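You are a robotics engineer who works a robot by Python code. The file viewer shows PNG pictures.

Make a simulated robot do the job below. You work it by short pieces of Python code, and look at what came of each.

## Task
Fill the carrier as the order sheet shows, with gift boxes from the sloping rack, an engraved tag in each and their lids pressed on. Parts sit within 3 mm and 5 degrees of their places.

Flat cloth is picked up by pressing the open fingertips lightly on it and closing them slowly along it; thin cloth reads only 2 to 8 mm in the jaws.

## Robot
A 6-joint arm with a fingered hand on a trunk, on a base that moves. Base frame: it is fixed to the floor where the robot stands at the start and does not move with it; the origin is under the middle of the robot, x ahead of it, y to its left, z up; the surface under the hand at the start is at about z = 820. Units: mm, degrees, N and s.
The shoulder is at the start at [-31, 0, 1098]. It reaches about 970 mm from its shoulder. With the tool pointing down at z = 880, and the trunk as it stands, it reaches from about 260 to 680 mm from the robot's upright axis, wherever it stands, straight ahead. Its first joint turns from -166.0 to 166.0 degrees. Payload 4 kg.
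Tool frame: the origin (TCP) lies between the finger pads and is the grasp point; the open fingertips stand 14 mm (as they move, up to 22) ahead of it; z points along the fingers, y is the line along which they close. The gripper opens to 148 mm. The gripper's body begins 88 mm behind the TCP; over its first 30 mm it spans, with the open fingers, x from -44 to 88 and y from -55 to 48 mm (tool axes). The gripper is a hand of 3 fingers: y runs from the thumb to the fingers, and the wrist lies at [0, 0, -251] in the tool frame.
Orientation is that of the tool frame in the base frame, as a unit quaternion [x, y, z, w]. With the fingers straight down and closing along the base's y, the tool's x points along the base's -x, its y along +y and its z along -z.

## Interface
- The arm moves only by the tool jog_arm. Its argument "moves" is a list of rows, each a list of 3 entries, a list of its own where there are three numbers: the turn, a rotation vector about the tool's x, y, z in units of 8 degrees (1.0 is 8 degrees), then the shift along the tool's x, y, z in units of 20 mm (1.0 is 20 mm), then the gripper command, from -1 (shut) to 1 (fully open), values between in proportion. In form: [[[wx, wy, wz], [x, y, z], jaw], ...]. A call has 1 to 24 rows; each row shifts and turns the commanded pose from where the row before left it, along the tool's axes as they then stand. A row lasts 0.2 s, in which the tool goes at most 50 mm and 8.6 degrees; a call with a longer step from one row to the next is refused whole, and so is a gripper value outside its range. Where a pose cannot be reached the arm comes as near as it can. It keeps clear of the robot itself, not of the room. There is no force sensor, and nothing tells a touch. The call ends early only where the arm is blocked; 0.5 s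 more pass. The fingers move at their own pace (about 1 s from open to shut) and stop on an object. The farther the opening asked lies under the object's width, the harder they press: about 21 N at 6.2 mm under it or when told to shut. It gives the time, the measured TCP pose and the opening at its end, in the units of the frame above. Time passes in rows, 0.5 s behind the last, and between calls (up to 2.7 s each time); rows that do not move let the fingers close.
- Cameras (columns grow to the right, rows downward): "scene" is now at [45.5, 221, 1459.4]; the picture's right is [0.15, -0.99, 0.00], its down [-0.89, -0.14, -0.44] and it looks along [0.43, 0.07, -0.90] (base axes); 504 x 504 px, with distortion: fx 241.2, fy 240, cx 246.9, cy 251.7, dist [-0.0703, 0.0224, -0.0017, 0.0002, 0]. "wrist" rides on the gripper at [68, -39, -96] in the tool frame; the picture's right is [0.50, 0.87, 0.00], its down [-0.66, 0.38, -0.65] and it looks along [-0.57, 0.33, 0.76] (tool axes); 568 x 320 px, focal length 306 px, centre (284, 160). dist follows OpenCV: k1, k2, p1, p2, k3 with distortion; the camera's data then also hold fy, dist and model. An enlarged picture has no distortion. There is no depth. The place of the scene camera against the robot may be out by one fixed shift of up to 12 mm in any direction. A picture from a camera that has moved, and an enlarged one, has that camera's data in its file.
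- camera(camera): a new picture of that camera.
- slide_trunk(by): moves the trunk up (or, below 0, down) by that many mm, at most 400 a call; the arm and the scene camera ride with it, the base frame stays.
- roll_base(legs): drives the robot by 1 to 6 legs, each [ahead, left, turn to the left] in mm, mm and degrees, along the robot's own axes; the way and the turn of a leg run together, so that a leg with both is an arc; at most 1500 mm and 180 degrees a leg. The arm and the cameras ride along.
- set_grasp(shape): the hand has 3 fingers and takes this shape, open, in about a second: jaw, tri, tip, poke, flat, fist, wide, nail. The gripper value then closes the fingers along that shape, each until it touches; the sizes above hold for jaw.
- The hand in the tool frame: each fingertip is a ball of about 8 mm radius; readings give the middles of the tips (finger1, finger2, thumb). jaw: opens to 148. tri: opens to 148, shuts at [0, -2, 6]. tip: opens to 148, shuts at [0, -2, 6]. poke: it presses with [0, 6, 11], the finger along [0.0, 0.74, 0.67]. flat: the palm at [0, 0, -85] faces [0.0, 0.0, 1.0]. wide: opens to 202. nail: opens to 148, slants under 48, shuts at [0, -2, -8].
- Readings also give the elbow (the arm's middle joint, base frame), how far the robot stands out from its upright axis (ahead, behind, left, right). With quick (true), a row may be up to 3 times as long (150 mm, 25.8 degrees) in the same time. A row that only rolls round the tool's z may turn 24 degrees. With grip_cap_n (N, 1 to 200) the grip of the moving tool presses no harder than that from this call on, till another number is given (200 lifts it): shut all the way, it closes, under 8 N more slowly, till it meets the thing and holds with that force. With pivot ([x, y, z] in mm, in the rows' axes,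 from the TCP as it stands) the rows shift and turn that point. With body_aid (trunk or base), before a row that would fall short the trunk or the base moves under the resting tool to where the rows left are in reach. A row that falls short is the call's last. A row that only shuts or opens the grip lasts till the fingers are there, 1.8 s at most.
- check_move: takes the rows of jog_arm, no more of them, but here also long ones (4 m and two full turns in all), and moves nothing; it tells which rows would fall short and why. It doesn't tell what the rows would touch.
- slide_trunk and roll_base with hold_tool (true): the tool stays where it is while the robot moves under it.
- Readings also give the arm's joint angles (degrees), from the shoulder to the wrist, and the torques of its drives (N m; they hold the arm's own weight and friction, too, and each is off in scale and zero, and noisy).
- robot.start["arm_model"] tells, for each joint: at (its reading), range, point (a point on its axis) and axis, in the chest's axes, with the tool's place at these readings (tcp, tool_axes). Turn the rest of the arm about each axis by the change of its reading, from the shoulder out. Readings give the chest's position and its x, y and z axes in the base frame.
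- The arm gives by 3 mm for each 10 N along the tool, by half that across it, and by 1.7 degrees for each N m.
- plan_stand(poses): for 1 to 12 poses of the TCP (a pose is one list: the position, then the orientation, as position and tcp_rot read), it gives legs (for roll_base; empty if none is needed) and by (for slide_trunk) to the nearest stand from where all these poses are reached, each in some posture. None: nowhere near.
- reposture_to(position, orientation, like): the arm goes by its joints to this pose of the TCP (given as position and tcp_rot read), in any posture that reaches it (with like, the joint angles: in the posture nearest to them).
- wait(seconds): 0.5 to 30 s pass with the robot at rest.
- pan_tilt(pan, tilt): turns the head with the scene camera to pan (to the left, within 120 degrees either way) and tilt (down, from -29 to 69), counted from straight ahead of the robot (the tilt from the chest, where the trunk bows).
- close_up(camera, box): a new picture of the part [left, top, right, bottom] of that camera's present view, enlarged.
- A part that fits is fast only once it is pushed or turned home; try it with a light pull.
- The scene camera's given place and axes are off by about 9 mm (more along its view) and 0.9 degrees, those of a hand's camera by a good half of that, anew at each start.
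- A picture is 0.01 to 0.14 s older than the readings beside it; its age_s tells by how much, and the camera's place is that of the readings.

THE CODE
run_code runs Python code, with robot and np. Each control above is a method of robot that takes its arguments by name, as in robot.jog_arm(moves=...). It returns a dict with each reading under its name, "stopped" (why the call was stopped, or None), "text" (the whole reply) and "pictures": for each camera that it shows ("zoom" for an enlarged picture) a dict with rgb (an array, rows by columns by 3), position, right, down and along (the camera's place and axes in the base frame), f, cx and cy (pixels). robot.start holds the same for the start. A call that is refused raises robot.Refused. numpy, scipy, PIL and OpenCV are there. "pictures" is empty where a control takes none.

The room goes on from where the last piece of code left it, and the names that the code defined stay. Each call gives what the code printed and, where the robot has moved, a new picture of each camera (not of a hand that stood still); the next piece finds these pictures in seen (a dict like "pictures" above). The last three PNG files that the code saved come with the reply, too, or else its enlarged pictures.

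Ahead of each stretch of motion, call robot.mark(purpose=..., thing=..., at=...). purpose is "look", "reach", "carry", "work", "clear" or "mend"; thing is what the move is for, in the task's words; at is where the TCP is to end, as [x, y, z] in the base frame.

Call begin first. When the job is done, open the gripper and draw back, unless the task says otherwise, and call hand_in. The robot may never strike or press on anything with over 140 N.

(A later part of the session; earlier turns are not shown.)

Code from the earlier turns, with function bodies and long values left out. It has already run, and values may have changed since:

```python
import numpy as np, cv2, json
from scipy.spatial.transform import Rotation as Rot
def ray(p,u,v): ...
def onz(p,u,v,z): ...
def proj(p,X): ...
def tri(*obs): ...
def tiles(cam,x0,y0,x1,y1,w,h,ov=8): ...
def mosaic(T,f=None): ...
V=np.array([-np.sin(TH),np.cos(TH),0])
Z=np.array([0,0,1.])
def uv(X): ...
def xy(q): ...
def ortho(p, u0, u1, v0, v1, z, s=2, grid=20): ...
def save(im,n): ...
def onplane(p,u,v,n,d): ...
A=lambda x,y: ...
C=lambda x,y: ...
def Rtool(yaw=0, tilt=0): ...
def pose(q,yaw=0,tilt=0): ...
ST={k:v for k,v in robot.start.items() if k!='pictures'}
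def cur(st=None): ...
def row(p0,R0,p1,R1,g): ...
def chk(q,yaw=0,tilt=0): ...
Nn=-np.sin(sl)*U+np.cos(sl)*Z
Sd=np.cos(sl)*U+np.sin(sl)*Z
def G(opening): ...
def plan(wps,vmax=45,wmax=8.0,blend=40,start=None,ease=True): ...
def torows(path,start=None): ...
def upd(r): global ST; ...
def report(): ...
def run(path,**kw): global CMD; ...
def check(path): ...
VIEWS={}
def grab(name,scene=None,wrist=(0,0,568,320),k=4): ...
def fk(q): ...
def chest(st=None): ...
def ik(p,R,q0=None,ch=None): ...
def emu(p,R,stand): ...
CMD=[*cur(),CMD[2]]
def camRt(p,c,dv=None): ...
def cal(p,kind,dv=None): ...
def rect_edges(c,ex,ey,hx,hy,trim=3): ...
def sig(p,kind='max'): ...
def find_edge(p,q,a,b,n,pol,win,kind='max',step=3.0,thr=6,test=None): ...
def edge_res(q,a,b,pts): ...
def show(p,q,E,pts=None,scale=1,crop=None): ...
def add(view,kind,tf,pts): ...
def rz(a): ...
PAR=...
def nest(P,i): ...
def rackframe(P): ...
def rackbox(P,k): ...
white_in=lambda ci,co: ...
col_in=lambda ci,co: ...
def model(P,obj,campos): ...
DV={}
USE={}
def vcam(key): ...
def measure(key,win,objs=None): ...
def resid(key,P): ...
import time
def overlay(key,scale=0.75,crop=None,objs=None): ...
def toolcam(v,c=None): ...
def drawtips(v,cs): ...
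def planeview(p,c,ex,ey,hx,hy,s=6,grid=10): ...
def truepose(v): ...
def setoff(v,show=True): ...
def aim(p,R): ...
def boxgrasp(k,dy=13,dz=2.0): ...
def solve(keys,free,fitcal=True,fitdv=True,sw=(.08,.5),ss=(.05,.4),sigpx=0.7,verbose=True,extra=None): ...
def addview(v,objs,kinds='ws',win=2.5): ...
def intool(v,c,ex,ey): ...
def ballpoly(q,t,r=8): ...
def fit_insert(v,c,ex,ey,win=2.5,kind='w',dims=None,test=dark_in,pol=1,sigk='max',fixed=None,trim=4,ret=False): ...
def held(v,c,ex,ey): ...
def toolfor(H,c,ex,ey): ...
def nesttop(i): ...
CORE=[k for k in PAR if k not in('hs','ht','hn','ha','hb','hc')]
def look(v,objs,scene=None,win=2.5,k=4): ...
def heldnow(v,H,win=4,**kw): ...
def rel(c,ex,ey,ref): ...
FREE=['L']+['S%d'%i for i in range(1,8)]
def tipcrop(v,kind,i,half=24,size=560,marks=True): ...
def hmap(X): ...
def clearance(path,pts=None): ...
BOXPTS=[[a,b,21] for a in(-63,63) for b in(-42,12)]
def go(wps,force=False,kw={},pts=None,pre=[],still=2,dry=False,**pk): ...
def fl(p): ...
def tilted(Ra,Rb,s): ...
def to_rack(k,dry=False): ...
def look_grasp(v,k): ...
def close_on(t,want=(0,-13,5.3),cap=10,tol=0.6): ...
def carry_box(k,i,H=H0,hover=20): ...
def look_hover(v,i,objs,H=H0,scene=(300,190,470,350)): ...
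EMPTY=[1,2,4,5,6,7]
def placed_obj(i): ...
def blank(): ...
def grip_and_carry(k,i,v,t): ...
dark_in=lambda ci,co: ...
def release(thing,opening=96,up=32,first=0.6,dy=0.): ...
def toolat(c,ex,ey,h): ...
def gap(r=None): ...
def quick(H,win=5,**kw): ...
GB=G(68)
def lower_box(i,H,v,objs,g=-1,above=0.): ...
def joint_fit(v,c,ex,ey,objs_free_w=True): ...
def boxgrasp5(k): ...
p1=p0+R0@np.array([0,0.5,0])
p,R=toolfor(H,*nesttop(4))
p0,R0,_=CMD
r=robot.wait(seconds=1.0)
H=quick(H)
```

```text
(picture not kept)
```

```python
p,R=toolfor(H,*nesttop(4)); p0,R0,_=CMD
a=xy([335,275,925]); b=p+55*Z
r=go([(p0+10*Sd-30*V,R0,GB,14),(a,tilted(R0,R,.3),GB,25),(b,tilted(R0,R,.9),GB,20),(p+20*Z,R,GB,16)],blend=25,pts=BOXPTS,wmax=4); print(gap())
H=look_hover('v31',4,['N4','P2','P5','P6']+FREE,H); blank()
```

```text
rows 19 clear [9, 9, 9, 8, 8, 7, 6, 5, 4, 3, 3, 2, 4, 34, 32, 28, 17, 4, -2]
t 114.5 stopped None | uvz [316.29 209.16 868.  ] meas-cmd [-1.18 -0.84 -1.27] rot err [0.09, 0.02, 0.2] | grip 66.8 [[35.9, 20.6, 6.3], [-36.0, 20.7, 6.2], [-0.3, -40.7, 6.1]] | q [-1.5, 17.2, 0.0, 129.5, 0.2, 22.6, -65.8]
61.35

('v31', 'w') 10 rms 2.18 med 0.36 [-0.02 -0.01  0.08  0.31  0.85 -1.67]
('v31', 's') 45 rms 0.18 med 0.12 [-0.03 -0.02 -0.03  0.06  0.15 -0.04]
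true-cmd [-1.2   0.09  0.66] [ 0.03 -0.24  0.27]
fit [-0.16  0.   -0.2   0.03  0.04 -0.03] n [3, 0, 0, 0] med res 0.06
in tool (array([ -0.2 , -10.2 ,   6.69]), array([1.05, 1.41, 0.64]))
box - nest (array([-1.29,  0.09, 20.46]), array([ 0.07, -0.19,  0.24]))
fit [0. 0. 0. 0. 0. 0.] n [0, 0, 0, 0] med res nan
scene - wrist [0. 0. 0.]
at 115 s; pictures: scene, wrist, a.png
```

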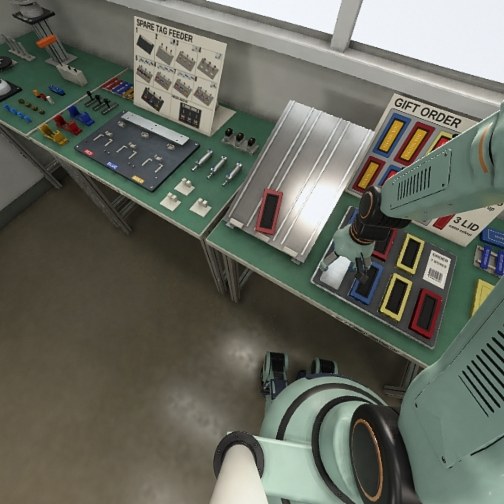

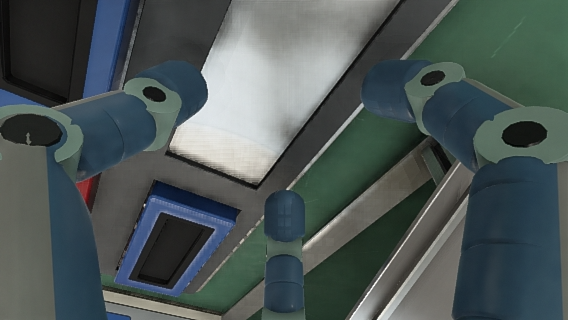

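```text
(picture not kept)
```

```python
d=mosaic(tiles('scene',215,160,400,320,84,84,12)); VIEWS['v31']['s']=d
k=('v31','s'); USE[k]=['N4','P2','P5','P6']+FREE; measure(k,2); solve([k],[],fitcal=False)
q=vcam(k); c,ex,ey,n=rackbox(PAR,'b1')
save(planeview(q,c,ex,ey,90,70,s=6),'a.png')
save(d['rgb'],'b.png')
```

```text
('v31', 's') 43 rms 0.29 med 0.16 [-0.01 -0.01 -0.   -0.02  0.12  0.03]
at 115 s; pictures: a.png, b.png
```

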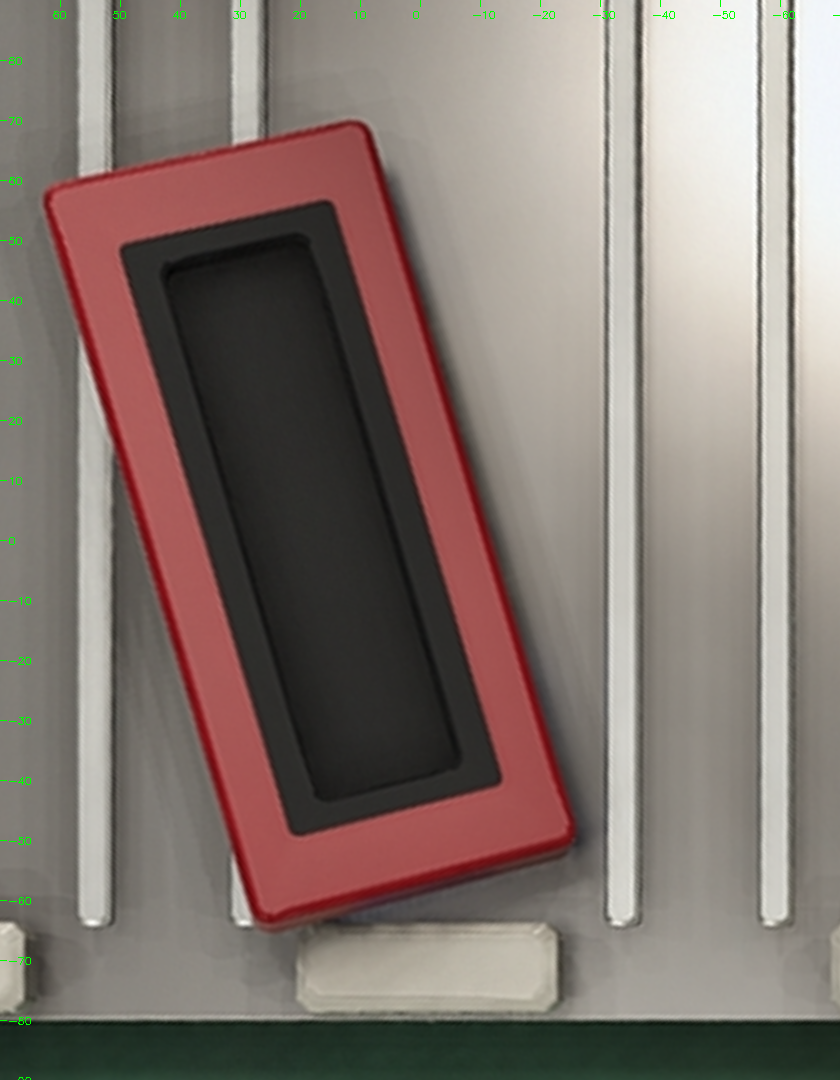

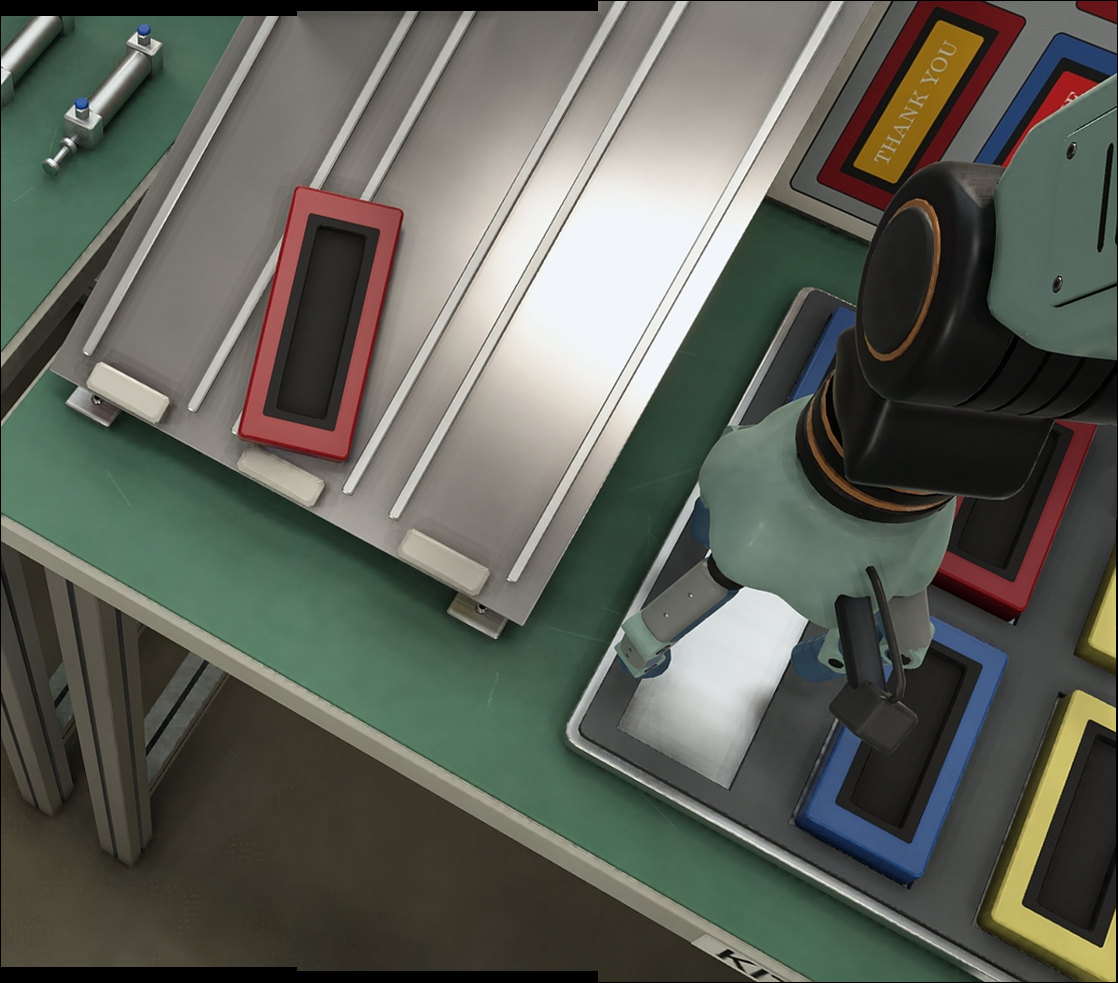

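```python
a=np.radians(15); c0=c+3*ex+18.5*ey+2*n
LB=fit_insert('v31',c0,ex*np.cos(a)+ey*np.sin(a),ey*np.cos(a)-ex*np.sin(a),kind='s',win=3)
print(rel(*LB,(c,ex,ey)))
B1=(c,ex,ey,n)
def rackclear(p,R,r_,R_=10.):
    out=[]
    for t_ in ([.866*r_,.5*r_,7],[-.866*r_,.5*r_,7],[0,-r_,7]):
        X=p+R@np.array(t_)-B1[0]; tt,hh=X@B1[2],X@B1[3]
        d=hh+15-R_
        for lo in (-35-90,29-90,-35,29,55,119):
            dt=max(lo-tt,tt-lo-6,0); d=min(d,np.hypot(dt,hh+12)-R_)
        out.append((round(tt,1),round(d,1)))
    return [tuple(map(float,o)) for o in out]
for zz in (1.5,2.5,3.5):
    p,R=toolat(*LB,(0,-12.7,zz)); print(zz,[rackclear(p,R,r_) for r_ in(54,47,43)])
for cx,cy in((63,27),(63,-27),(-63,27),(-63,-27)): print((cx,cy),round(float((LB[0]+cx*LB[1]+cy*LB[2]-c)@n),1))
```

```text
fit [-0.35 -1.65  3.26 13.13  0.07  1.38] n [13, 13, 46, 46] med res 0.02
(array([ 3.09, 16.81,  5.26]), array([13.06,  1.79, 16.31]))
1.5 [[(41.9, 12.0), (68.3, 12.2), (-20.6, -4.5)], [(40.4, 10.8), (63.3, 10.3), (-14.0, -2.9)], [(39.5, 10.1), (60.5, 9.7), (-10.3, -2.0)]]
2.5 [[(41.7, 12.8), (68.1, 13.1), (-20.8, -3.5)], [(40.1, 11.7), (63.1, 11.3), (-14.2, -1.9)], [(39.3, 11.0), (60.2, 10.7), (-10.5, -1.0)]]
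3.5 [[(41.5, 13.7), (67.9, 13.9), (-21.0, -2.5)], [(39.9, 12.6), (62.9, 12.2), (-14.5, -0.9)], [(39.0, 11.9), (60.0, 11.7), (-10.7, -0.0)]]
(63, 27) 11.5
(63, -27) -0.8
(-63, 27) 11.3
(-63, -27) -1.0
at 115 s; pictures: none, as the robot has not moved
```

```python
def Hroll(y,z,roll=0.,x=0.):
    return (np.array([x,y,z],float),Rot.from_rotvec([np.radians(roll),0,0]).as_matrix()@np.diag([-1.,1,-1]))
HG=Hroll(-12.7,4.3,-2.5)
p,R=toolfor(HG,*LB); print([rackclear(p,R,r_) for r_ in(54,47,43)],[(HG[0]+HG[1]@np.array([0,y,0]))[2] for y in(-27,27)])
robot.mark(purpose='mend',thing='red gift box',at=fl(p))
p0,R0,_=CMD; g=G(94); nb=-R[:,2]
path=go([(p0+45*Z,R0,G(75),28),(xy([310,320,955]),tilted(R0,R,.6),g,40),(p+50*nb,R,g,35),(p+22*nb,R,g,18)],blend=30,dry=True)
r=run(path)
grab('v32'); DV[('v32','w')]=np.zeros(6); setoff('v32')
LB=fit_insert('v32',*LB,win=5); print(intool('v32',*LB),rel(*LB,B1[:3]))
save(cv2.resize(VIEWS['v32']['w']['rgb'],None,fx=.5,fy=.5,interpolation=cv2.INTER_AREA),'a.png')
```

```text
[[(41.5, 12.8), (67.9, 13.1), (-21.6, -0.0)], [(40.0, 11.8), (62.9, 11.4), (-15.0, 1.3)], [(39.0, 11.2), (60.0, 11.0), (-11.3, 2.0)]] [np.float64(5.477723458864071), np.float64(3.122276541135928)]
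rows 11 clear [16, 39, 57, 25, 44, 44, 40, 37, 29, 14, 5]
t 117.4 stopped None | uvz [323.58 448.07 923.3 ] meas-cmd [-0.59 -1.23 -0.25] rot err [0.04, -0.09, 0.04] | grip 92.8 [[46.8, 27.6, 6.0], [-46.3, 27.5, 5.6], [-0.2, -54.3, 6.1]] | q [-30.9, 20.6, 0.0, 115.7, -45.9, 20.7, -13.9]
true-cmd [-0.96 -1.97 -0.49] [ 0.07 -0.05  0.03]
fit [-0.99  0.76  0.8   0.44  0.25  0.  ] n [13, 3, 46, 41] med res 0.04
(array([ -0.57, -10.43,  25.7 ]), array([-2.88,  0.31,  0.01])) (array([ 1.99, 17.07,  6.21]), array([13.46,  2.09, 16.34]))
at 117 s; pictures: scene, wrist, a.png
```

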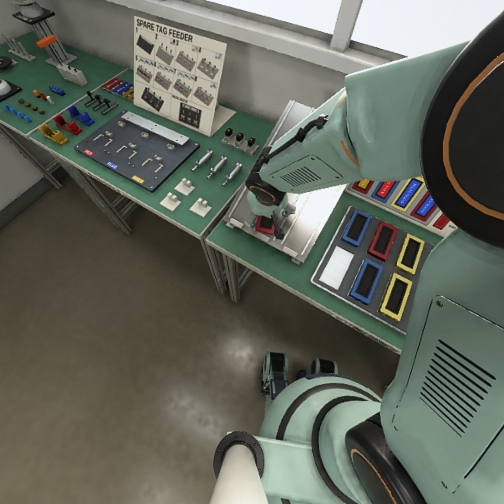

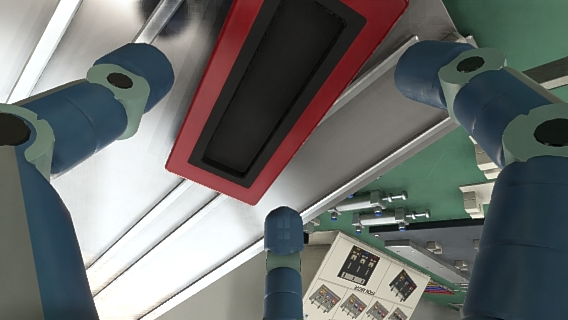

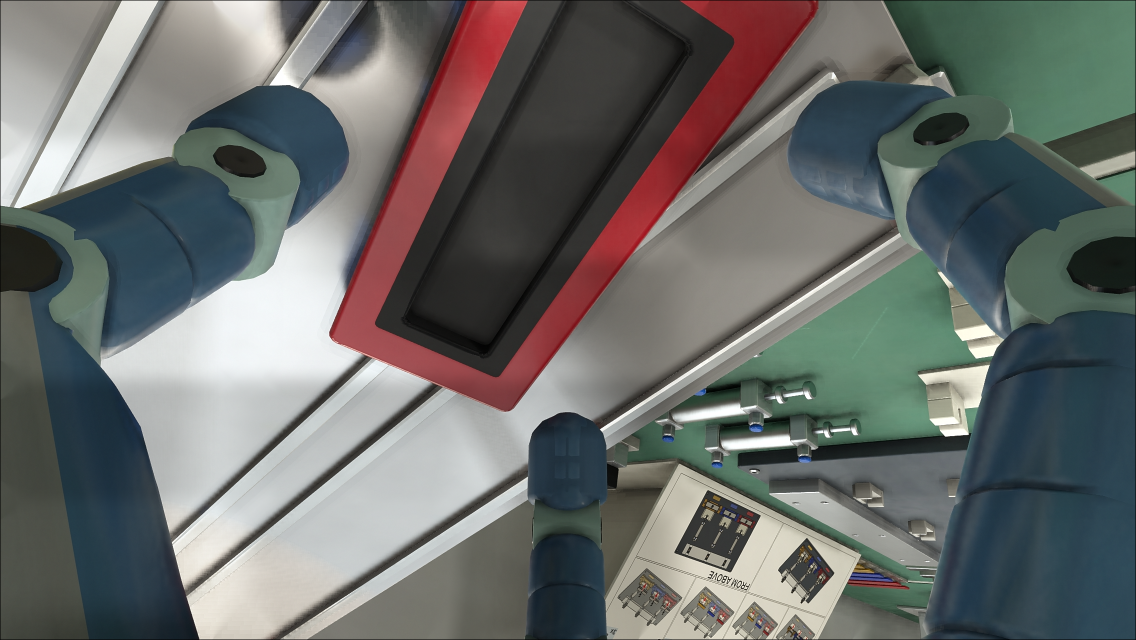

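```python
HG=Hroll(-12.2,4.0,-2.8)
p,R=aim(*toolfor(HG,*LB)); nb=-R[:,2]
r=go([(p+13*nb,R,g,8),(p,R,g,7)],blend=2,ease=False,still=2)
H=quick(HG)
if abs(H[0][2]-4.2)<1.0 and abs(H[0][1]+12.2)<1.6:
    GB=G(66); r=run([(p,R,GB)]*5); print(gap(),r['joint torques']); H=quick(H)
blank()
```

```text
rows 3 clear [-2, -10, -17]
t 118.5 stopped None | uvz [331.86 453.33 903.6 ] meas-cmd [ 0.07 -1.67 -0.38] rot err [-0.18, 0.06, 0.07] | grip 92.8 [[46.8, 27.6, 6.0], [-46.3, 27.5, 5.6], [-0.2, -54.3, 6.1]] | q [-30.2, 23.9, 0.0, 113.7, -46.9, 19.7, -13.4]
fit [-1.27 -0.54 -0.48  0.13 -0.18 -0.08] n [13, 5, 46, 42] med res 0.02
in tool (array([  1.27, -12.71,   4.51]), array([-2.93, -0.18,  0.09]))
t 120.4 stopped None | uvz [331.79 453.14 903.5 ] meas-cmd [ 0.01 -1.86 -0.48] rot err [-0.27, -0.04, -0.07] | grip 67.3 [[28.6, 20.7, 4.3], [-29.0, 22.3, 3.6], [-0.6, -44.8, 6.2]] | q [-30.2, 23.9, 0.0, 113.7, -46.9, 19.6, -13.3]
66.3 [-0.89, -16.61, -0.44, -4.85, -0.15, -0.15, 0.14]
fit [ 0.34  1.53 -0.05 -1.44  0.31 -0.17] n [13, 6, 46, 42] med res 0.03
in tool (array([  0.93, -11.19,   4.48]), array([-1.49,  0.14,  0.25]))
at 120 s; pictures: scene, wrist, a.png
```

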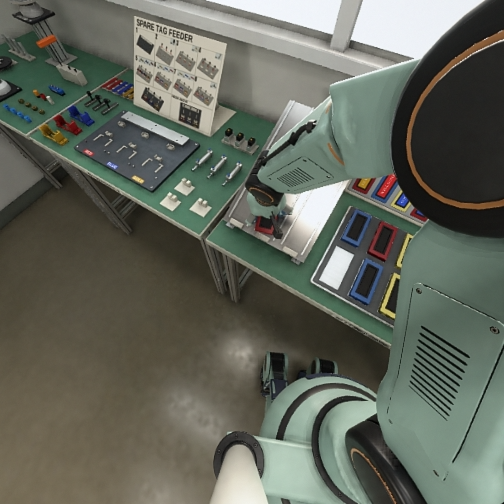

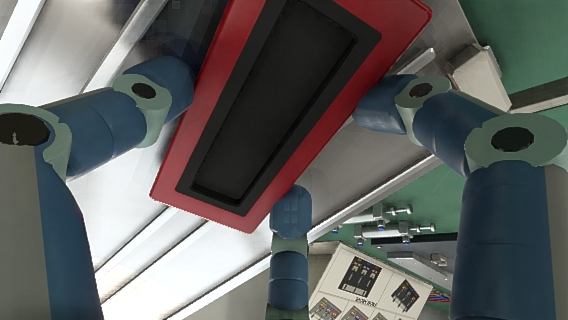

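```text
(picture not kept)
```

```python
p,R=toolfor(H,*nesttop(4)); p0,R0,_=CMD
robot.mark(purpose='carry',thing='red gift box',at=fl(p))
r=go([(p0+4*Nn+2*Sd,R0,GB,4),(p0+22*Nn+5*Sd,R0,GB,10)],blend=2,still=0,ease=False); print(gap())
H=quick(H); blank()
```

```text
rows 3 clear [-11, -1, 9]
t 121.5 stopped None | uvz [326.67 454.84 926.2 ] meas-cmd [-0.74 -0.16  0.09] rot err [-0.27, -0.04, -0.07] | grip 67.3 [[29.9, 21.7, 4.5], [-30.2, 21.7, 5.1], [-0.6, -44.8, 6.2]] | q [-31.0, 21.0, 0.0, 113.9, -42.4, 21.9, -17.5]
66.5
fit [-0.    0.26 -0.49 -0.45  0.08 -0.07] n [13, 6, 46, 42] med res 0.03
in tool (array([  0.93, -10.91,   4.96]), array([-1.04,  0.22,  0.32]))
at 122 s; pictures: scene, wrist, a.png
```

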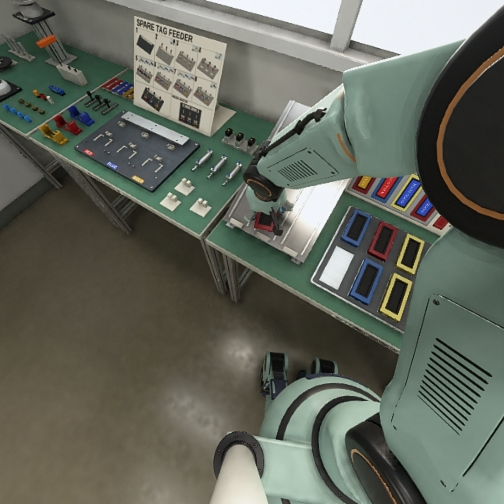

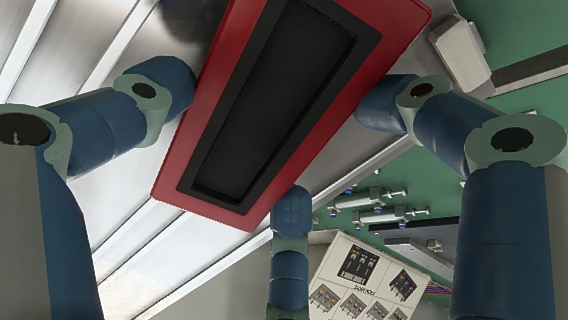

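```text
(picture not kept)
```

```python
p,R=toolfor(H,*nesttop(4)); p0,R0,_=CMD
a=xy([335,280,932]); b=p+58*Z
r=go([(p0+8*Sd+6*Nn-30*V,tilted(R0,R,.08),GB,14),(a,tilted(R0,R,.5),GB,24),(b,tilted(R0,R,.93),GB,20),(p+20*Z,R,GB,16)],blend=25,pts=BOXPTS,wmax=4); print(gap())
H=look_hover('v33',4,['N4','P1','P2','P5','P6']+FREE,H); blank()
```

```text
rows 16 clear [7, 9, 10, 8, 6, 4, 2, 7, 3, -3, 42, 38, 30, 18, 5, -2]
t 125.2 stopped None | uvz [318.69 210.04 866.5 ] meas-cmd [-0.26 -0.88 -0.86] rot err [-0.09, -0.29, 0.5] | grip 67.4 [[29.9, 21.7, 4.5], [-30.2, 21.7, 5.1], [-0.6, -44.8, 6.2]] | q [-2.6, 18.4, 0.0, 127.5, -3.9, 25.4, -61.0]
66.5

('v33', 'w') 15 rms 0.64 med 0.30 [-0.02 -0.08  0.02 -0.67  1.73  0.6 ]
('v33', 's') 42 rms 0.15 med 0.10 [-0.03 -0.01 -0.02  0.07  0.14 -0.03]
true-cmd [ 1.04 -0.25 -0.72] [-0.12 -0.31  0.35]
fit [ 0.04 -0.01  0.03  0.01  0.04  0.04] n [13, 6, 46, 43] med res 0.05
in tool (array([  0.89, -10.92,   4.93]), array([-1.05,  0.26,  0.28]))
box - nest (array([ 1.17, -0.26, 19.33]), array([-0.12, -0.27,  0.39]))
fit [ 0.08  0.08  0.   -0.    0.    0.04] n [0, 13, 24, 32] med res 0.08
scene - wrist [0.08 0.08 0.  ]
at 125 s; pictures: scene, wrist, a.png
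```

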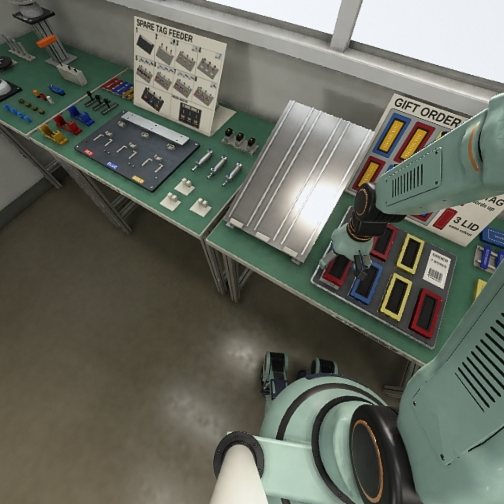

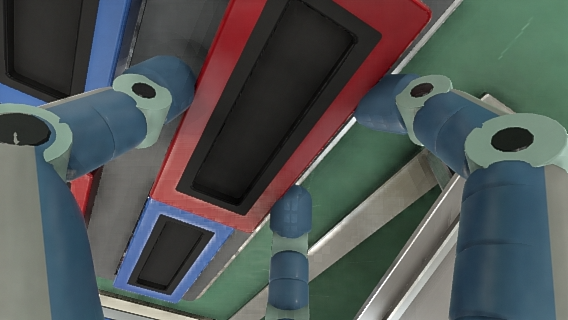

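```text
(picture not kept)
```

```python
EMPTY.remove(4)
e=lower_box(4,H,'v34',FREE+['P1','P2','P5'],g=GB,above=0.6)
r=robot.close_up(camera='scene',box=[300,225,384,309])
```

```text
rows 4 clear [-5, -12, -17, -20]
t 126.7 stopped None | uvz [318.31 211.12 849.2 ] meas-cmd [ 0.93 -0.36  0.95] rot err [0.3, -0.3, 0.41] | grip 67.4 [[29.0, 21.3, 6.0], [-30.1, 20.6, 5.1], [-0.6, -44.8, 6.2]] | q [-2.4, 20.8, 0.0, 127.8, -2.7, 22.6, -61.7]

('v34', 'w') 13 rms 0.77 med 0.38 [-0.08 -0.07  0.09  0.69  0.76  0.31]
true-cmd [ 1.28 -0.26  0.67] [ 0.34 -0.36  0.29]
fit [-0.05 -0.08  0.06  0.12  0.03  0.04] n [13, 6, 46, 43] med res 0.05
in tool (array([  0.94, -11.  ,   4.87]), array([-1.16,  0.29,  0.24]))
box - nest (array([-0.32,  0.24,  1.56]), array([ 0.58, -0.02, -0.02]))
at 127 s; pictures: scene, wrist, 1391_zoom.png, 1392_zoom.png, 1393_zoom.png
```

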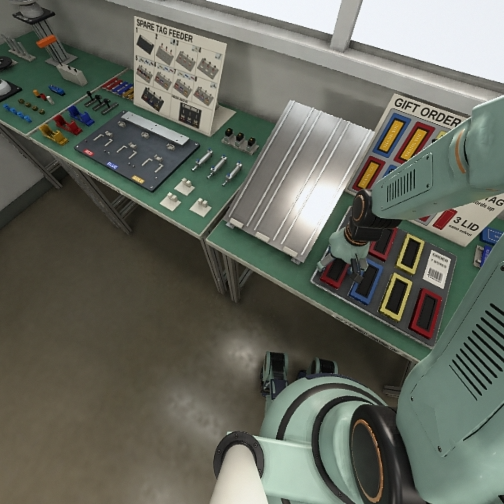

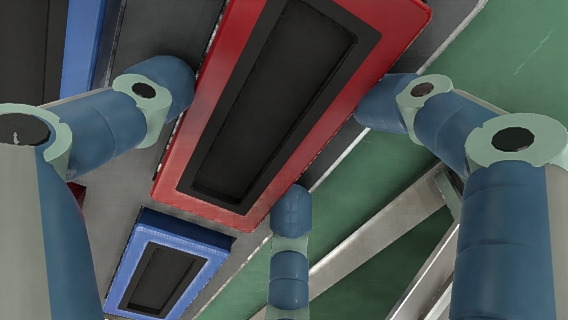

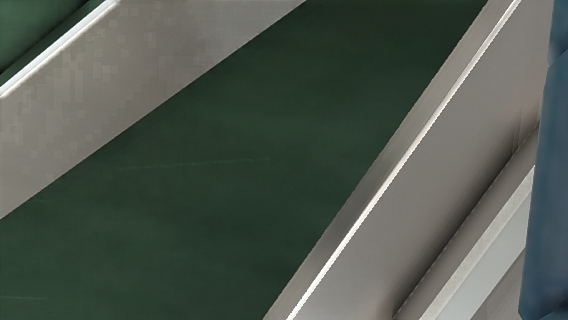

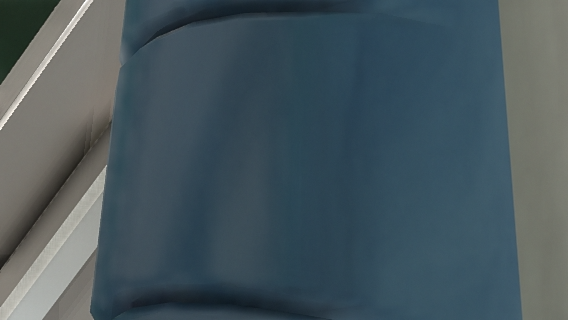

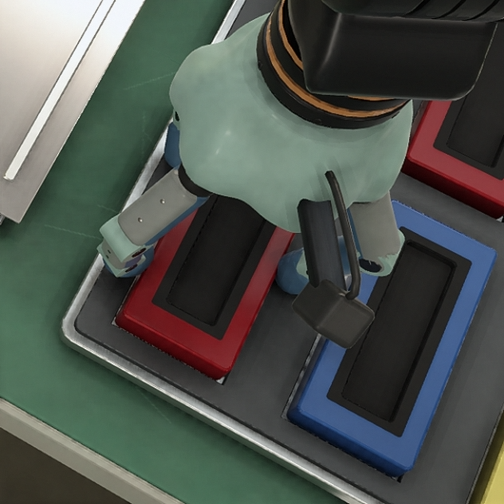

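```python
release('red gift box',first=1.2,dy=H[0][1]+13,up=55)
q=vcam(('v0','s'))
save(ortho(q,520,740,-460,-130,830,5,20),'a.png')
grab('v35',scene=(300,180,504,390))
k=('v35','s'); PL=['P%d'%i for i in range(1,8)]; USE[k]=PL+FREE; DV[k]=np.zeros(6); measure(k,2.5)
save(VIEWS['v35']['s']['rgb'],'b.png')
```

```text
t 128.2 stopped None | uvz [317.77 212.03 902.2 ] meas-cmd [ 0.37 -1.52 -1.02] rot err [0.13, 0.08, 0.41] | grip 96.7 [[47.8, 28.5, 5.7], [-50.0, 27.5, 6.2], [0.4, -56.3, 5.4]] | q [-2.8, 13.5, 0.0, 126.6, -2.2, 31.5, -62.0]
at 128 s; pictures: scene, wrist, a.png, b.png
```

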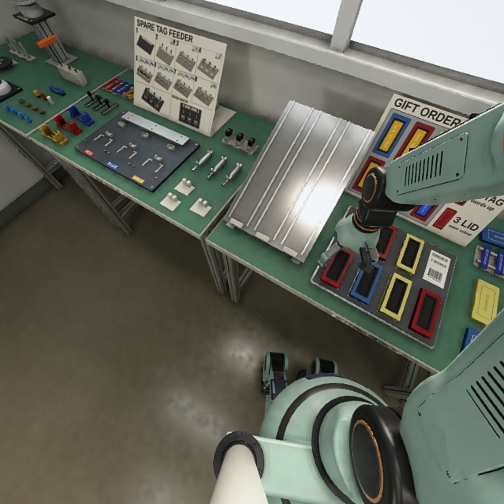

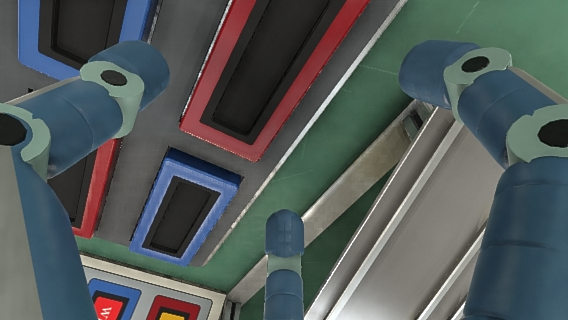

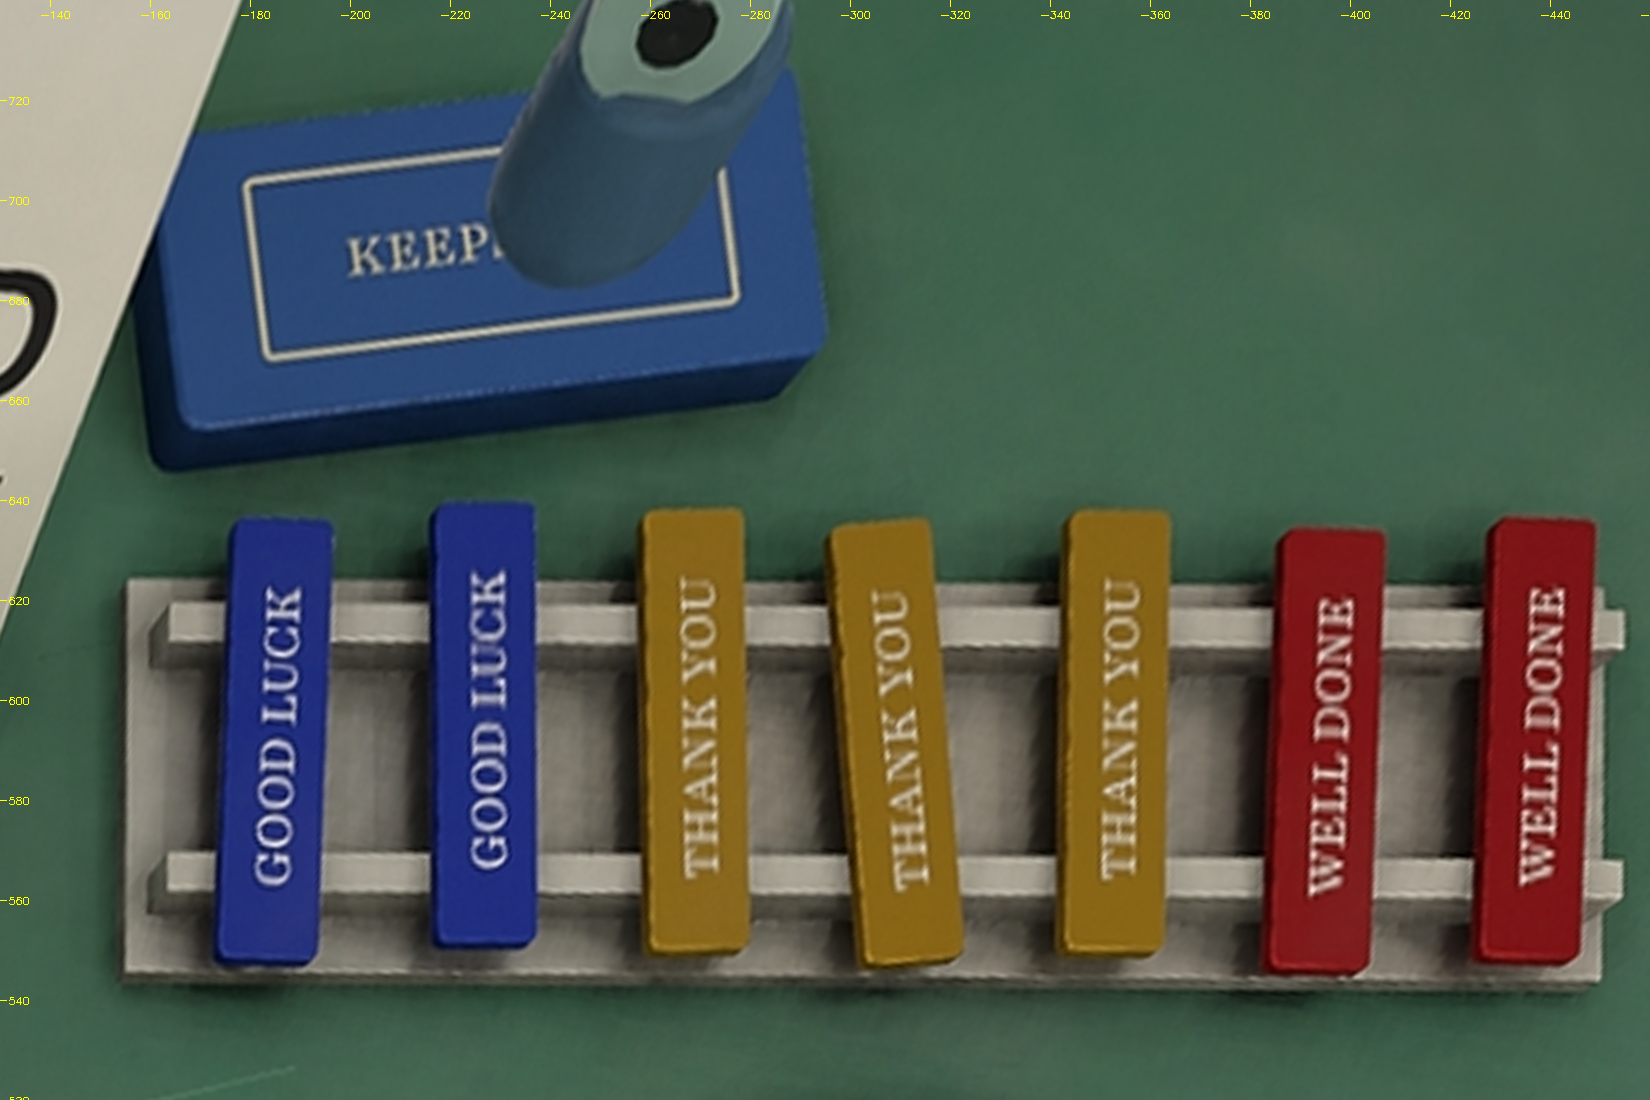

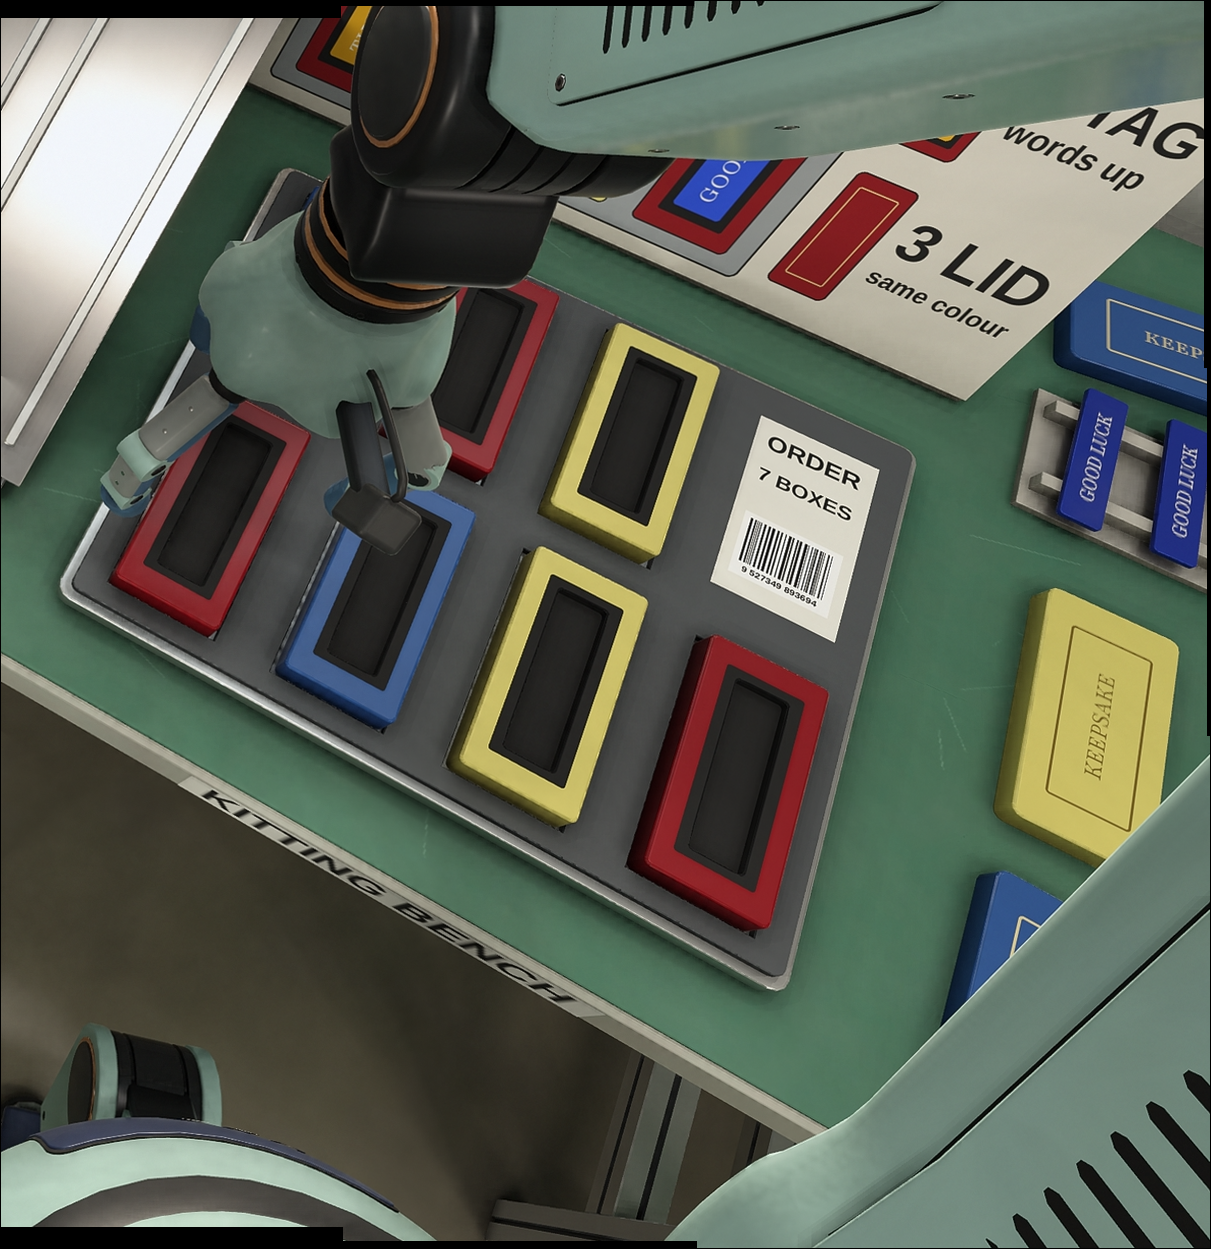

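```python
def standnow():
    x,y,h=ST['robot x, y, heading']; return (*uv([x,y,0])[:2],h)
print(standnow())
TG=dict(N4=([318,213,845],0,0),N4up=([318,213,900],0,0),N1=([470,212,845],0,0),N7=([317,-45,845],0,0),N7up=([317,-45,920],0,0),N6=([317,41,845],0,0),tag7=([592,-432,825],0,0),tag7up=([592,-432,880],0,0),lidb=([280,-190,830],0,0),lidbup=([280,-190,900],0,0),blue=([703,-226,830],-84,0),blueup=([703,-226,900],-84,0),blue2=([677,-226,830],96,0))
for stand in [(20,-90,20),(20,-150,20),(25,-260,30),(25,-90,10)]:
    print(stand)
    for k,(q,yw,tl) in TG.items():
        p,R=emu(xy(q),Rtool(yw,tl),stand); qq,e=ik(p,R); print('  ',k,np.round(qq).tolist(),round(e,1))
```

```text
(np.float64(-0.762449010158612), np.float64(57.58462183176085), 41.9)
(20, -90, 20)
   N4 [-41.0, 29.0, 0.0, 116.0, -12.0, 29.0, -37.0] 0.0
   N4up [-42.0, 22.0, 0.0, 115.0, -10.0, 36.0, -39.0] 0.0
   N1 [-31.0, 40.0, 0.0, 89.0, -7.0, 44.0, -53.0] 0.0
   N7 [-6.0, 17.0, 0.0, 138.0, -4.0, 16.0, -79.0] 0.0
   N7up [-7.0, 5.0, 0.0, 136.0, -2.0, 30.0, -80.0] 0.0
   N6 [-20.0, 20.0, 0.0, 134.0, -10.0, 19.0, -59.0] 0.0
   tag7 [31.0, 63.0, 0.0, 45.0, 5.0, 65.0, -122.0] 0.0
   tag7up [32.0, 58.0, 0.0, 45.0, 5.0, 69.0, -121.0] 0.0
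   lidb [21.0, 19.0, 0.0, 142.0, 16.0, 11.0, -125.0] 0.0
   lidbup [21.0, 7.0, 0.0, 141.0, 8.0, 24.0, -117.0] 0.0
   blue [12.0, 77.0, 0.0, 12.0, 2.0, 82.0, -17.0] 2.4
   blueup [13.0, 71.0, 0.0, 12.0, 2.0, 87.0, -17.0] 3.4
   blue2 [13.0, 64.0, 0.0, 40.0, 2.0, 68.0, -198.0] 0.0
(20, -150, 20)
   N4 [-47.0, 33.0, 0.0, 107.0, -12.0, 34.0, -33.0] 0.0
   N4up [-47.0, 27.0, 0.0, 106.0, -10.0, 41.0, -34.0] 0.0
   N1 [-36.0, 45.0, 0.0, 79.0, -7.0, 48.0, -49.0] 0.0
   N7 [-16.0, 19.0, 0.0, 135.0, -8.0, 18.0, -64.0] 0.0
   N7up [-17.0, 7.0, 0.0, 134.0, -5.0, 31.0, -67.0] 0.0
   N6 [-29.0, 22.0, 0.0, 129.0, -12.0, 22.0, -49.0] 0.0
   tag7 [27.0, 56.0, 0.0, 58.0, 5.0, 58.0, -117.0] 0.0
   tag7up [27.0, 52.0, 0.0, 58.0, 5.0, 63.0, -117.0] 0.0
   lidb [9.0, 18.0, 0.0, 144.0, 9.0, 9.0, -107.0] 0.0
   lidbup [10.0, 5.0, 0.0, 143.0, 4.0, 23.0, -102.0] 0.0
   blue [8.0, 70.0, 0.0, 25.0, 1.0, 75.0, -12.0] 0.0
   blueup [8.0, 66.0, 0.0, 23.0, 1.0, 82.0, -12.0] 0.0
   blue2 [8.0, 61.0, 0.0, 46.0, 1.0, 65.0, -193.0] 0.0
(25, -260, 30)
   N4 [-45.0, 43.0, 0.0, 86.0, -9.0, 45.0, -28.0] 0.0
   N4up [-45.0, 38.0, 0.0, 86.0, -8.0, 51.0, -28.0] 0.0
   N1 [-34.0, 57.0, 0.0, 55.0, -6.0, 61.0, -42.0] 0.0
   N7 [-23.0, 23.0, 0.0, 127.0, -9.0, 23.0, -47.0] 0.0
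   N7up [-24.0, 12.0, 0.0, 126.0, -6.0, 34.0, -50.0] 0.0
   N6 [-32.0, 28.0, 0.0, 116.0, -10.0, 29.0, -38.0] 0.0
   tag7 [27.0, 49.0, 0.0, 74.0, 5.0, 49.0, -109.0] 0.0
   tag7up [28.0, 44.0, 0.0, 74.0, 5.0, 55.0, -109.0] 0.0
   lidb [-3.0, 18.0, 0.0, 144.0, -3.0, 9.0, -72.0] 0.0
   lidbup [-3.0, 5.0, 0.0, 143.0, -1.0, 23.0, -74.0] 0.0
   blue [8.0, 66.0, 0.0, 34.0, 1.0, 71.0, -3.0] 0.0
   blueup [9.0, 61.0, 0.0, 33.0, 1.0, 77.0, -3.0] 0.0
   blue2 [8.0, 59.0, 0.0, 50.0, 1.0, 62.0, -183.0] 0.0
(25, -90, 10)
   N4 [-51.0, 29.0, 0.0, 117.0, -15.0, 29.0, -35.0] 0.0
   N4up [-52.0, 23.0, 0.0, 117.0, -12.0, 36.0, -37.0] 0.0
   N1 [-41.0, 40.0, 0.0, 91.0, -9.0, 43.0, -52.0] 0.0
   N7 [-16.0, 17.0, 0.0, 139.0, -9.0, 16.0, -74.0] 0.0
   N7up [-16.0, 5.0, 0.0, 137.0, -5.0, 29.0, -78.0] 0.0
   N6 [-30.0, 20.0, 0.0, 135.0, -14.0, 18.0, -55.0] 0.0
   tag7 [22.0, 62.0, 0.0, 46.0, 4.0, 64.0, -122.0] 0.0
   tag7up [22.0, 57.0, 0.0, 46.0, 4.0, 69.0, -122.0] 0.0
   lidb [12.0, 19.0, 0.0, 142.0, 10.0, 11.0, -120.0] 0.0
   lidbup [12.0, 6.0, 0.0, 142.0, 5.0, 24.0, -115.0] 0.0
   blue [3.0, 75.0, 0.0, 16.0, 0.0, 80.0, -17.0] 0.0
   blueup [3.0, 71.0, 0.0, 12.0, 0.0, 88.0, -17.0] 0.7
   blue2 [3.0, 62.0, 0.0, 43.0, 1.0, 66.0, -198.0] 0.0
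at 128 s; pictures: none, as the robot has not moved
```

```python
def leg_to(su,sv,h):
    u0,v0,h0=standnow(); d=xy([su-u0,sv-v0,0]); t=h-h0; a=np.radians(h0+t/2); k=1/np.sinc(np.radians(t)/2/np.pi)
    return [float(k*(d[0]*np.cos(a)+d[1]*np.sin(a))),float(k*(-d[0]*np.sin(a)+d[1]*np.cos(a))),float(t)]
leg=leg_to(20,-150,26); print(leg)
robot.mark(purpose='reach',thing='engraved tag GOOD LUCK',at=fl(xy([592,-185,830])))
r=robot.roll_base(legs=[leg]); upd(r); print(r['text']); print(standnow())
r=robot.set_grasp(shape='nail'); upd(r); print(r['fingertips'],r['grip_width'],r['position'])
```

```text
[-35.76127999720675, -206.21341052698256, -15.899999999999999]
t: 130.7
position: [377.0, 32.4, 901.5]
tcp_rot: [-0.02, 1.0, -0.007, -0.001]
grip_width: 96.7
shape: jaw
fingertips: [[47.8, 28.5, 5.7], [-50.0, 27.5, 6.2], [0.4, -56.3, 5.4]]
joint angles: [-2.8, 13.6, 0.0, 126.6, -2.1, 31.6, -62.0]
joint torques: [-0.11, -13.49, -0.05, -4.13, -0.02, 0.07, 0.1]
elbow: [194.4, -67.3, 1430.0]
trunk travel left (down, up): [-250.0, 67.0]
robot x, y, heading: [65.1, -136.1, 25.8]
stands out: [437.0, 293.0, 342.0, 260.0]
chest position: [8.5, -161.2, 1101.7]
chest axes: [[0.889, 0.4312, -0.154], [-0.4364, 0.8997, -0.0004], [0.1383, 0.0676, 0.9881]]
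head pan, tilt: [8.7, 64.1]
(np.float64(18.811994429556076), np.float64(-149.69077749007235), 25.8)
[[69.2, 40.4, 6.3], [-69.9, 40.7, 5.7], [0.2, -80.9, 6.6]] 141.8 [376.2, 30.9, 902.2]
at 132 s; pictures: scene, wrist
```

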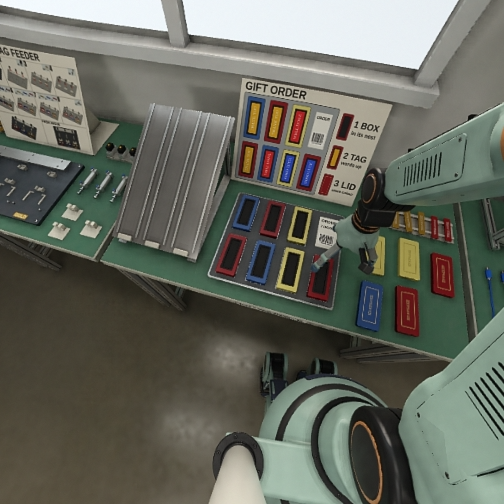

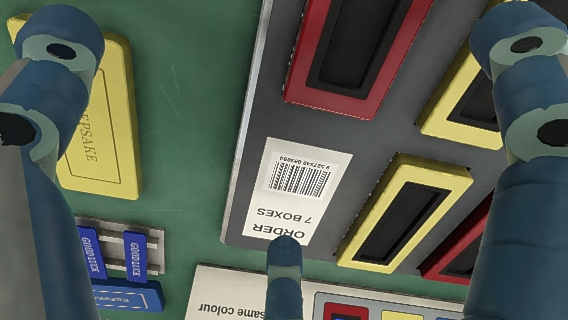

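```python
CMD=[*cur(),1.0]
grab('v36',scene=(195,75,480,350))
for kd in 'sw':
    k=('v36',kd); USE[k]=PL+FREE; DV[k]=np.zeros(6); measure(k,3)
keys2=[('v0','s'),('v0','w'),('v1','w'),('v2','s'),('v2','w'),('v3','w'),('v4','w'),('v8','w'),('v8','s'),('v12','w'),('v13','w'),('v14','w'),('v15','w'),('v18','w'),('v21','w'),('v25','w'),('v33','w'),('v34','w'),('v35','s'),('v36','s'),('v36','w')]
k=('v35','w'); USE[k]=PL+FREE; DV[k]=np.zeros(6); measure(k,3); keys2.append(k)
USE[('v33','w')]=[o for o in USE[('v33','w')] if o!='N4']
t0=time.time(); s=solve(keys2,CORE+['bh']+[a+b for a in PL for b in 'abr'],sigpx=1.0,sw=(.06,.7),ss=(.04,.45)); print(time.time()-t0)
setoff('v36')
save(VIEWS['v36']['s']['rgb'][500:,900:],'a.png')
```

```text
cu=318.29(0.50) cv=199.71(0.41) cz=833.09(1.20) cyaw=-0.13(0.06) pu=151.94(0.16) pv=86.01(0.08) nw=57.17(0.10) nl=129.06(0.20) nd=4.11(0.25) lu=152.42(0.21) lv=-258.08(0.25) lw=60.17(0.10) ll=110.05(0.18) ryaw=0.14(0.14) rsl=23.97(0.06) rz0=946.02(1.29) iw=35.91(0.05) il=101.83(0.12) su=702.87(0.73) sv=243.14(0.60) sz=998.47(1.22) syaw=-0.21(0.08) ssl=60.03(0.08) spx=67.15(0.07) spy=126.03(0.14) sw=25.31(0.05) sl_=83.37(0.10) y1s=-127.53(0.63) y1t=335.83(0.55) y1a=-0.28(0.16) y2s=-0.68(0.67) y2t=335.15(0.48) y2a=-0.25(0.14) b1s=-127.17(0.61) b1t=425.73(0.58) b1a=-0.32(0.18) b2s=-0.29(0.66) b2t=425.10(0.52) b2a=-0.25(0.16) r1s=-126.76(0.66) r1t=515.54(0.63) r1a=-0.11(0.25) r2s=0.08(0.70) r2t=515.04(0.59) r2a=-0.23(0.21) r3s=126.97(0.77) r3t=514.50(0.69) r3a=-0.25(0.21) bh=10.55(0.10) P1a=0.36(0.24) P1b=0.43(0.14) P1r=0.44(0.09) P2a=0.80(0.29) P2b=0.51(0.13) P2r=0.22(0.16) P3a=1.09(0.21) P3b=0.93(0.08) P3r=-0.06(0.11) P4a=-0.38(0.22) P4b=0.66(0.17) P4r=-0.38(0.13) P5a=1.07(0.19) P5b=-0.95(0.15) P5r=-0.05(0.13) P6a=1.09(0.19) P6b=-0.99(0.15) P6r=-0.05(0.21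) P7a=0.86(0.20) P7b=-0.39(0.14) P7r=-0.13(0.16)
CAL {'w': array([ 0.29, -0.64, -0.07,  2.1 ,  2.93,  5.32]), 's': array([ 0.23,  0.32,  0.13, -0.23, -9.71, -2.6 ])} [0.03 0.05 0.05 0.33 0.95 0.88 0.04 0.04 0.06 0.54 0.82 1.19]
('v0', 's') 231 rms 0.24 med 0.17 [ 0.05  0.   -0.01  0.42 -1.    0.7 ]
('v0', 'w') 103 rms 0.25 med 0.14 [-0.01  0.03 -0.08  0.7   0.17  0.64]
('v1', 'w') 90 rms 0.26 med 0.15 [ 0.14 -0.1  -0.09  0.29 -0.14 -1.02]
('v2', 's') 200 rms 0.17 med 0.11 [-0.01  0.01  0.02 -0.18  0.35 -0.34]
('v2', 'w') 93 rms 0.17 med 0.11 [-0.01  0.05 -0.    0.72  0.02  0.16]
('v3', 'w') 58 rms 0.18 med 0.15 [ 0.03 -0.03 -0.06  0.31 -1.08  0.59]
('v4', 'w') 32 rms 0.21 med 0.13 [ 0.03 -0.02  0.05 -1.18 -0.41  0.7 ]
('v8', 'w') 22 rms 0.24 med 0.13 [ 0.04  0.02  0.02  0.11  0.35 -0.47]
('v8', 's') 121 rms 0.17 med 0.11 [-0.01 -0.01 -0.   -0.06  0.21 -0.14]
('v12', 'w') 35 rms 0.36 med 0.27 [-0.01  0.03  0.06  0.02  0.04 -0.35]
('v13', 'w') 31 rms 0.41 med 0.20 [-0.03  0.06  0.05  1.16 -0.74 -0.19]
('v14', 'w') 39 rms 0.15 med 0.10 [-0.01  0.01 -0.01 -0.49  0.31 -0.1 ]
('v15', 'w') 24 rms 0.28 med 0.21 [-0.01  0.03  0.02  0.73  0.31  0.42]
('v18', 'w') 19 rms 0.26 med 0.18 [ 0.01 -0.03  0.06  0.21 -0.11  1.13]
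('v21', 'w') 22 rms 0.23 med 0.19 [-0.03  0.02  0.01  0.41  0.23  0.26]
('v25', 'w') 13 rms 0.20 med 0.12 [ 0.01  0.01 -0.03 -0.07 -0.79 -0.  ]
('v33', 'w') 15 rms 0.16 med 0.10 [ 0.01 -0.   -0.04 -0.93  1.24 -0.04]
('v34', 'w') 13 rms 0.12 med 0.08 [-0.02 -0.    0.    0.37  0.38 -0.09]
('v35', 's') 79 rms 0.19 med 0.12 [-0.03  0.01  0.02 -0.3   0.36 -0.39]
('v36', 's') 149 rms 0.22 med 0.13 [-0.   -0.   -0.02  0.11  0.05  0.15]
('v36', 'w') 33 rms 0.20 med 0.13 [-0.03 -0.01  0.02 -0.47  0.8  -1.11]
('v35', 'w') 31 rms 0.29 med 0.16 [-0.09 -0.07  0.03 -0.45 -0.42 -0.23]
13.748333215713501
true-cmd [ 0.81  1.12 -0.17] [-0.03  0.11  0.13]
at 132 s; pictures: a.png
```

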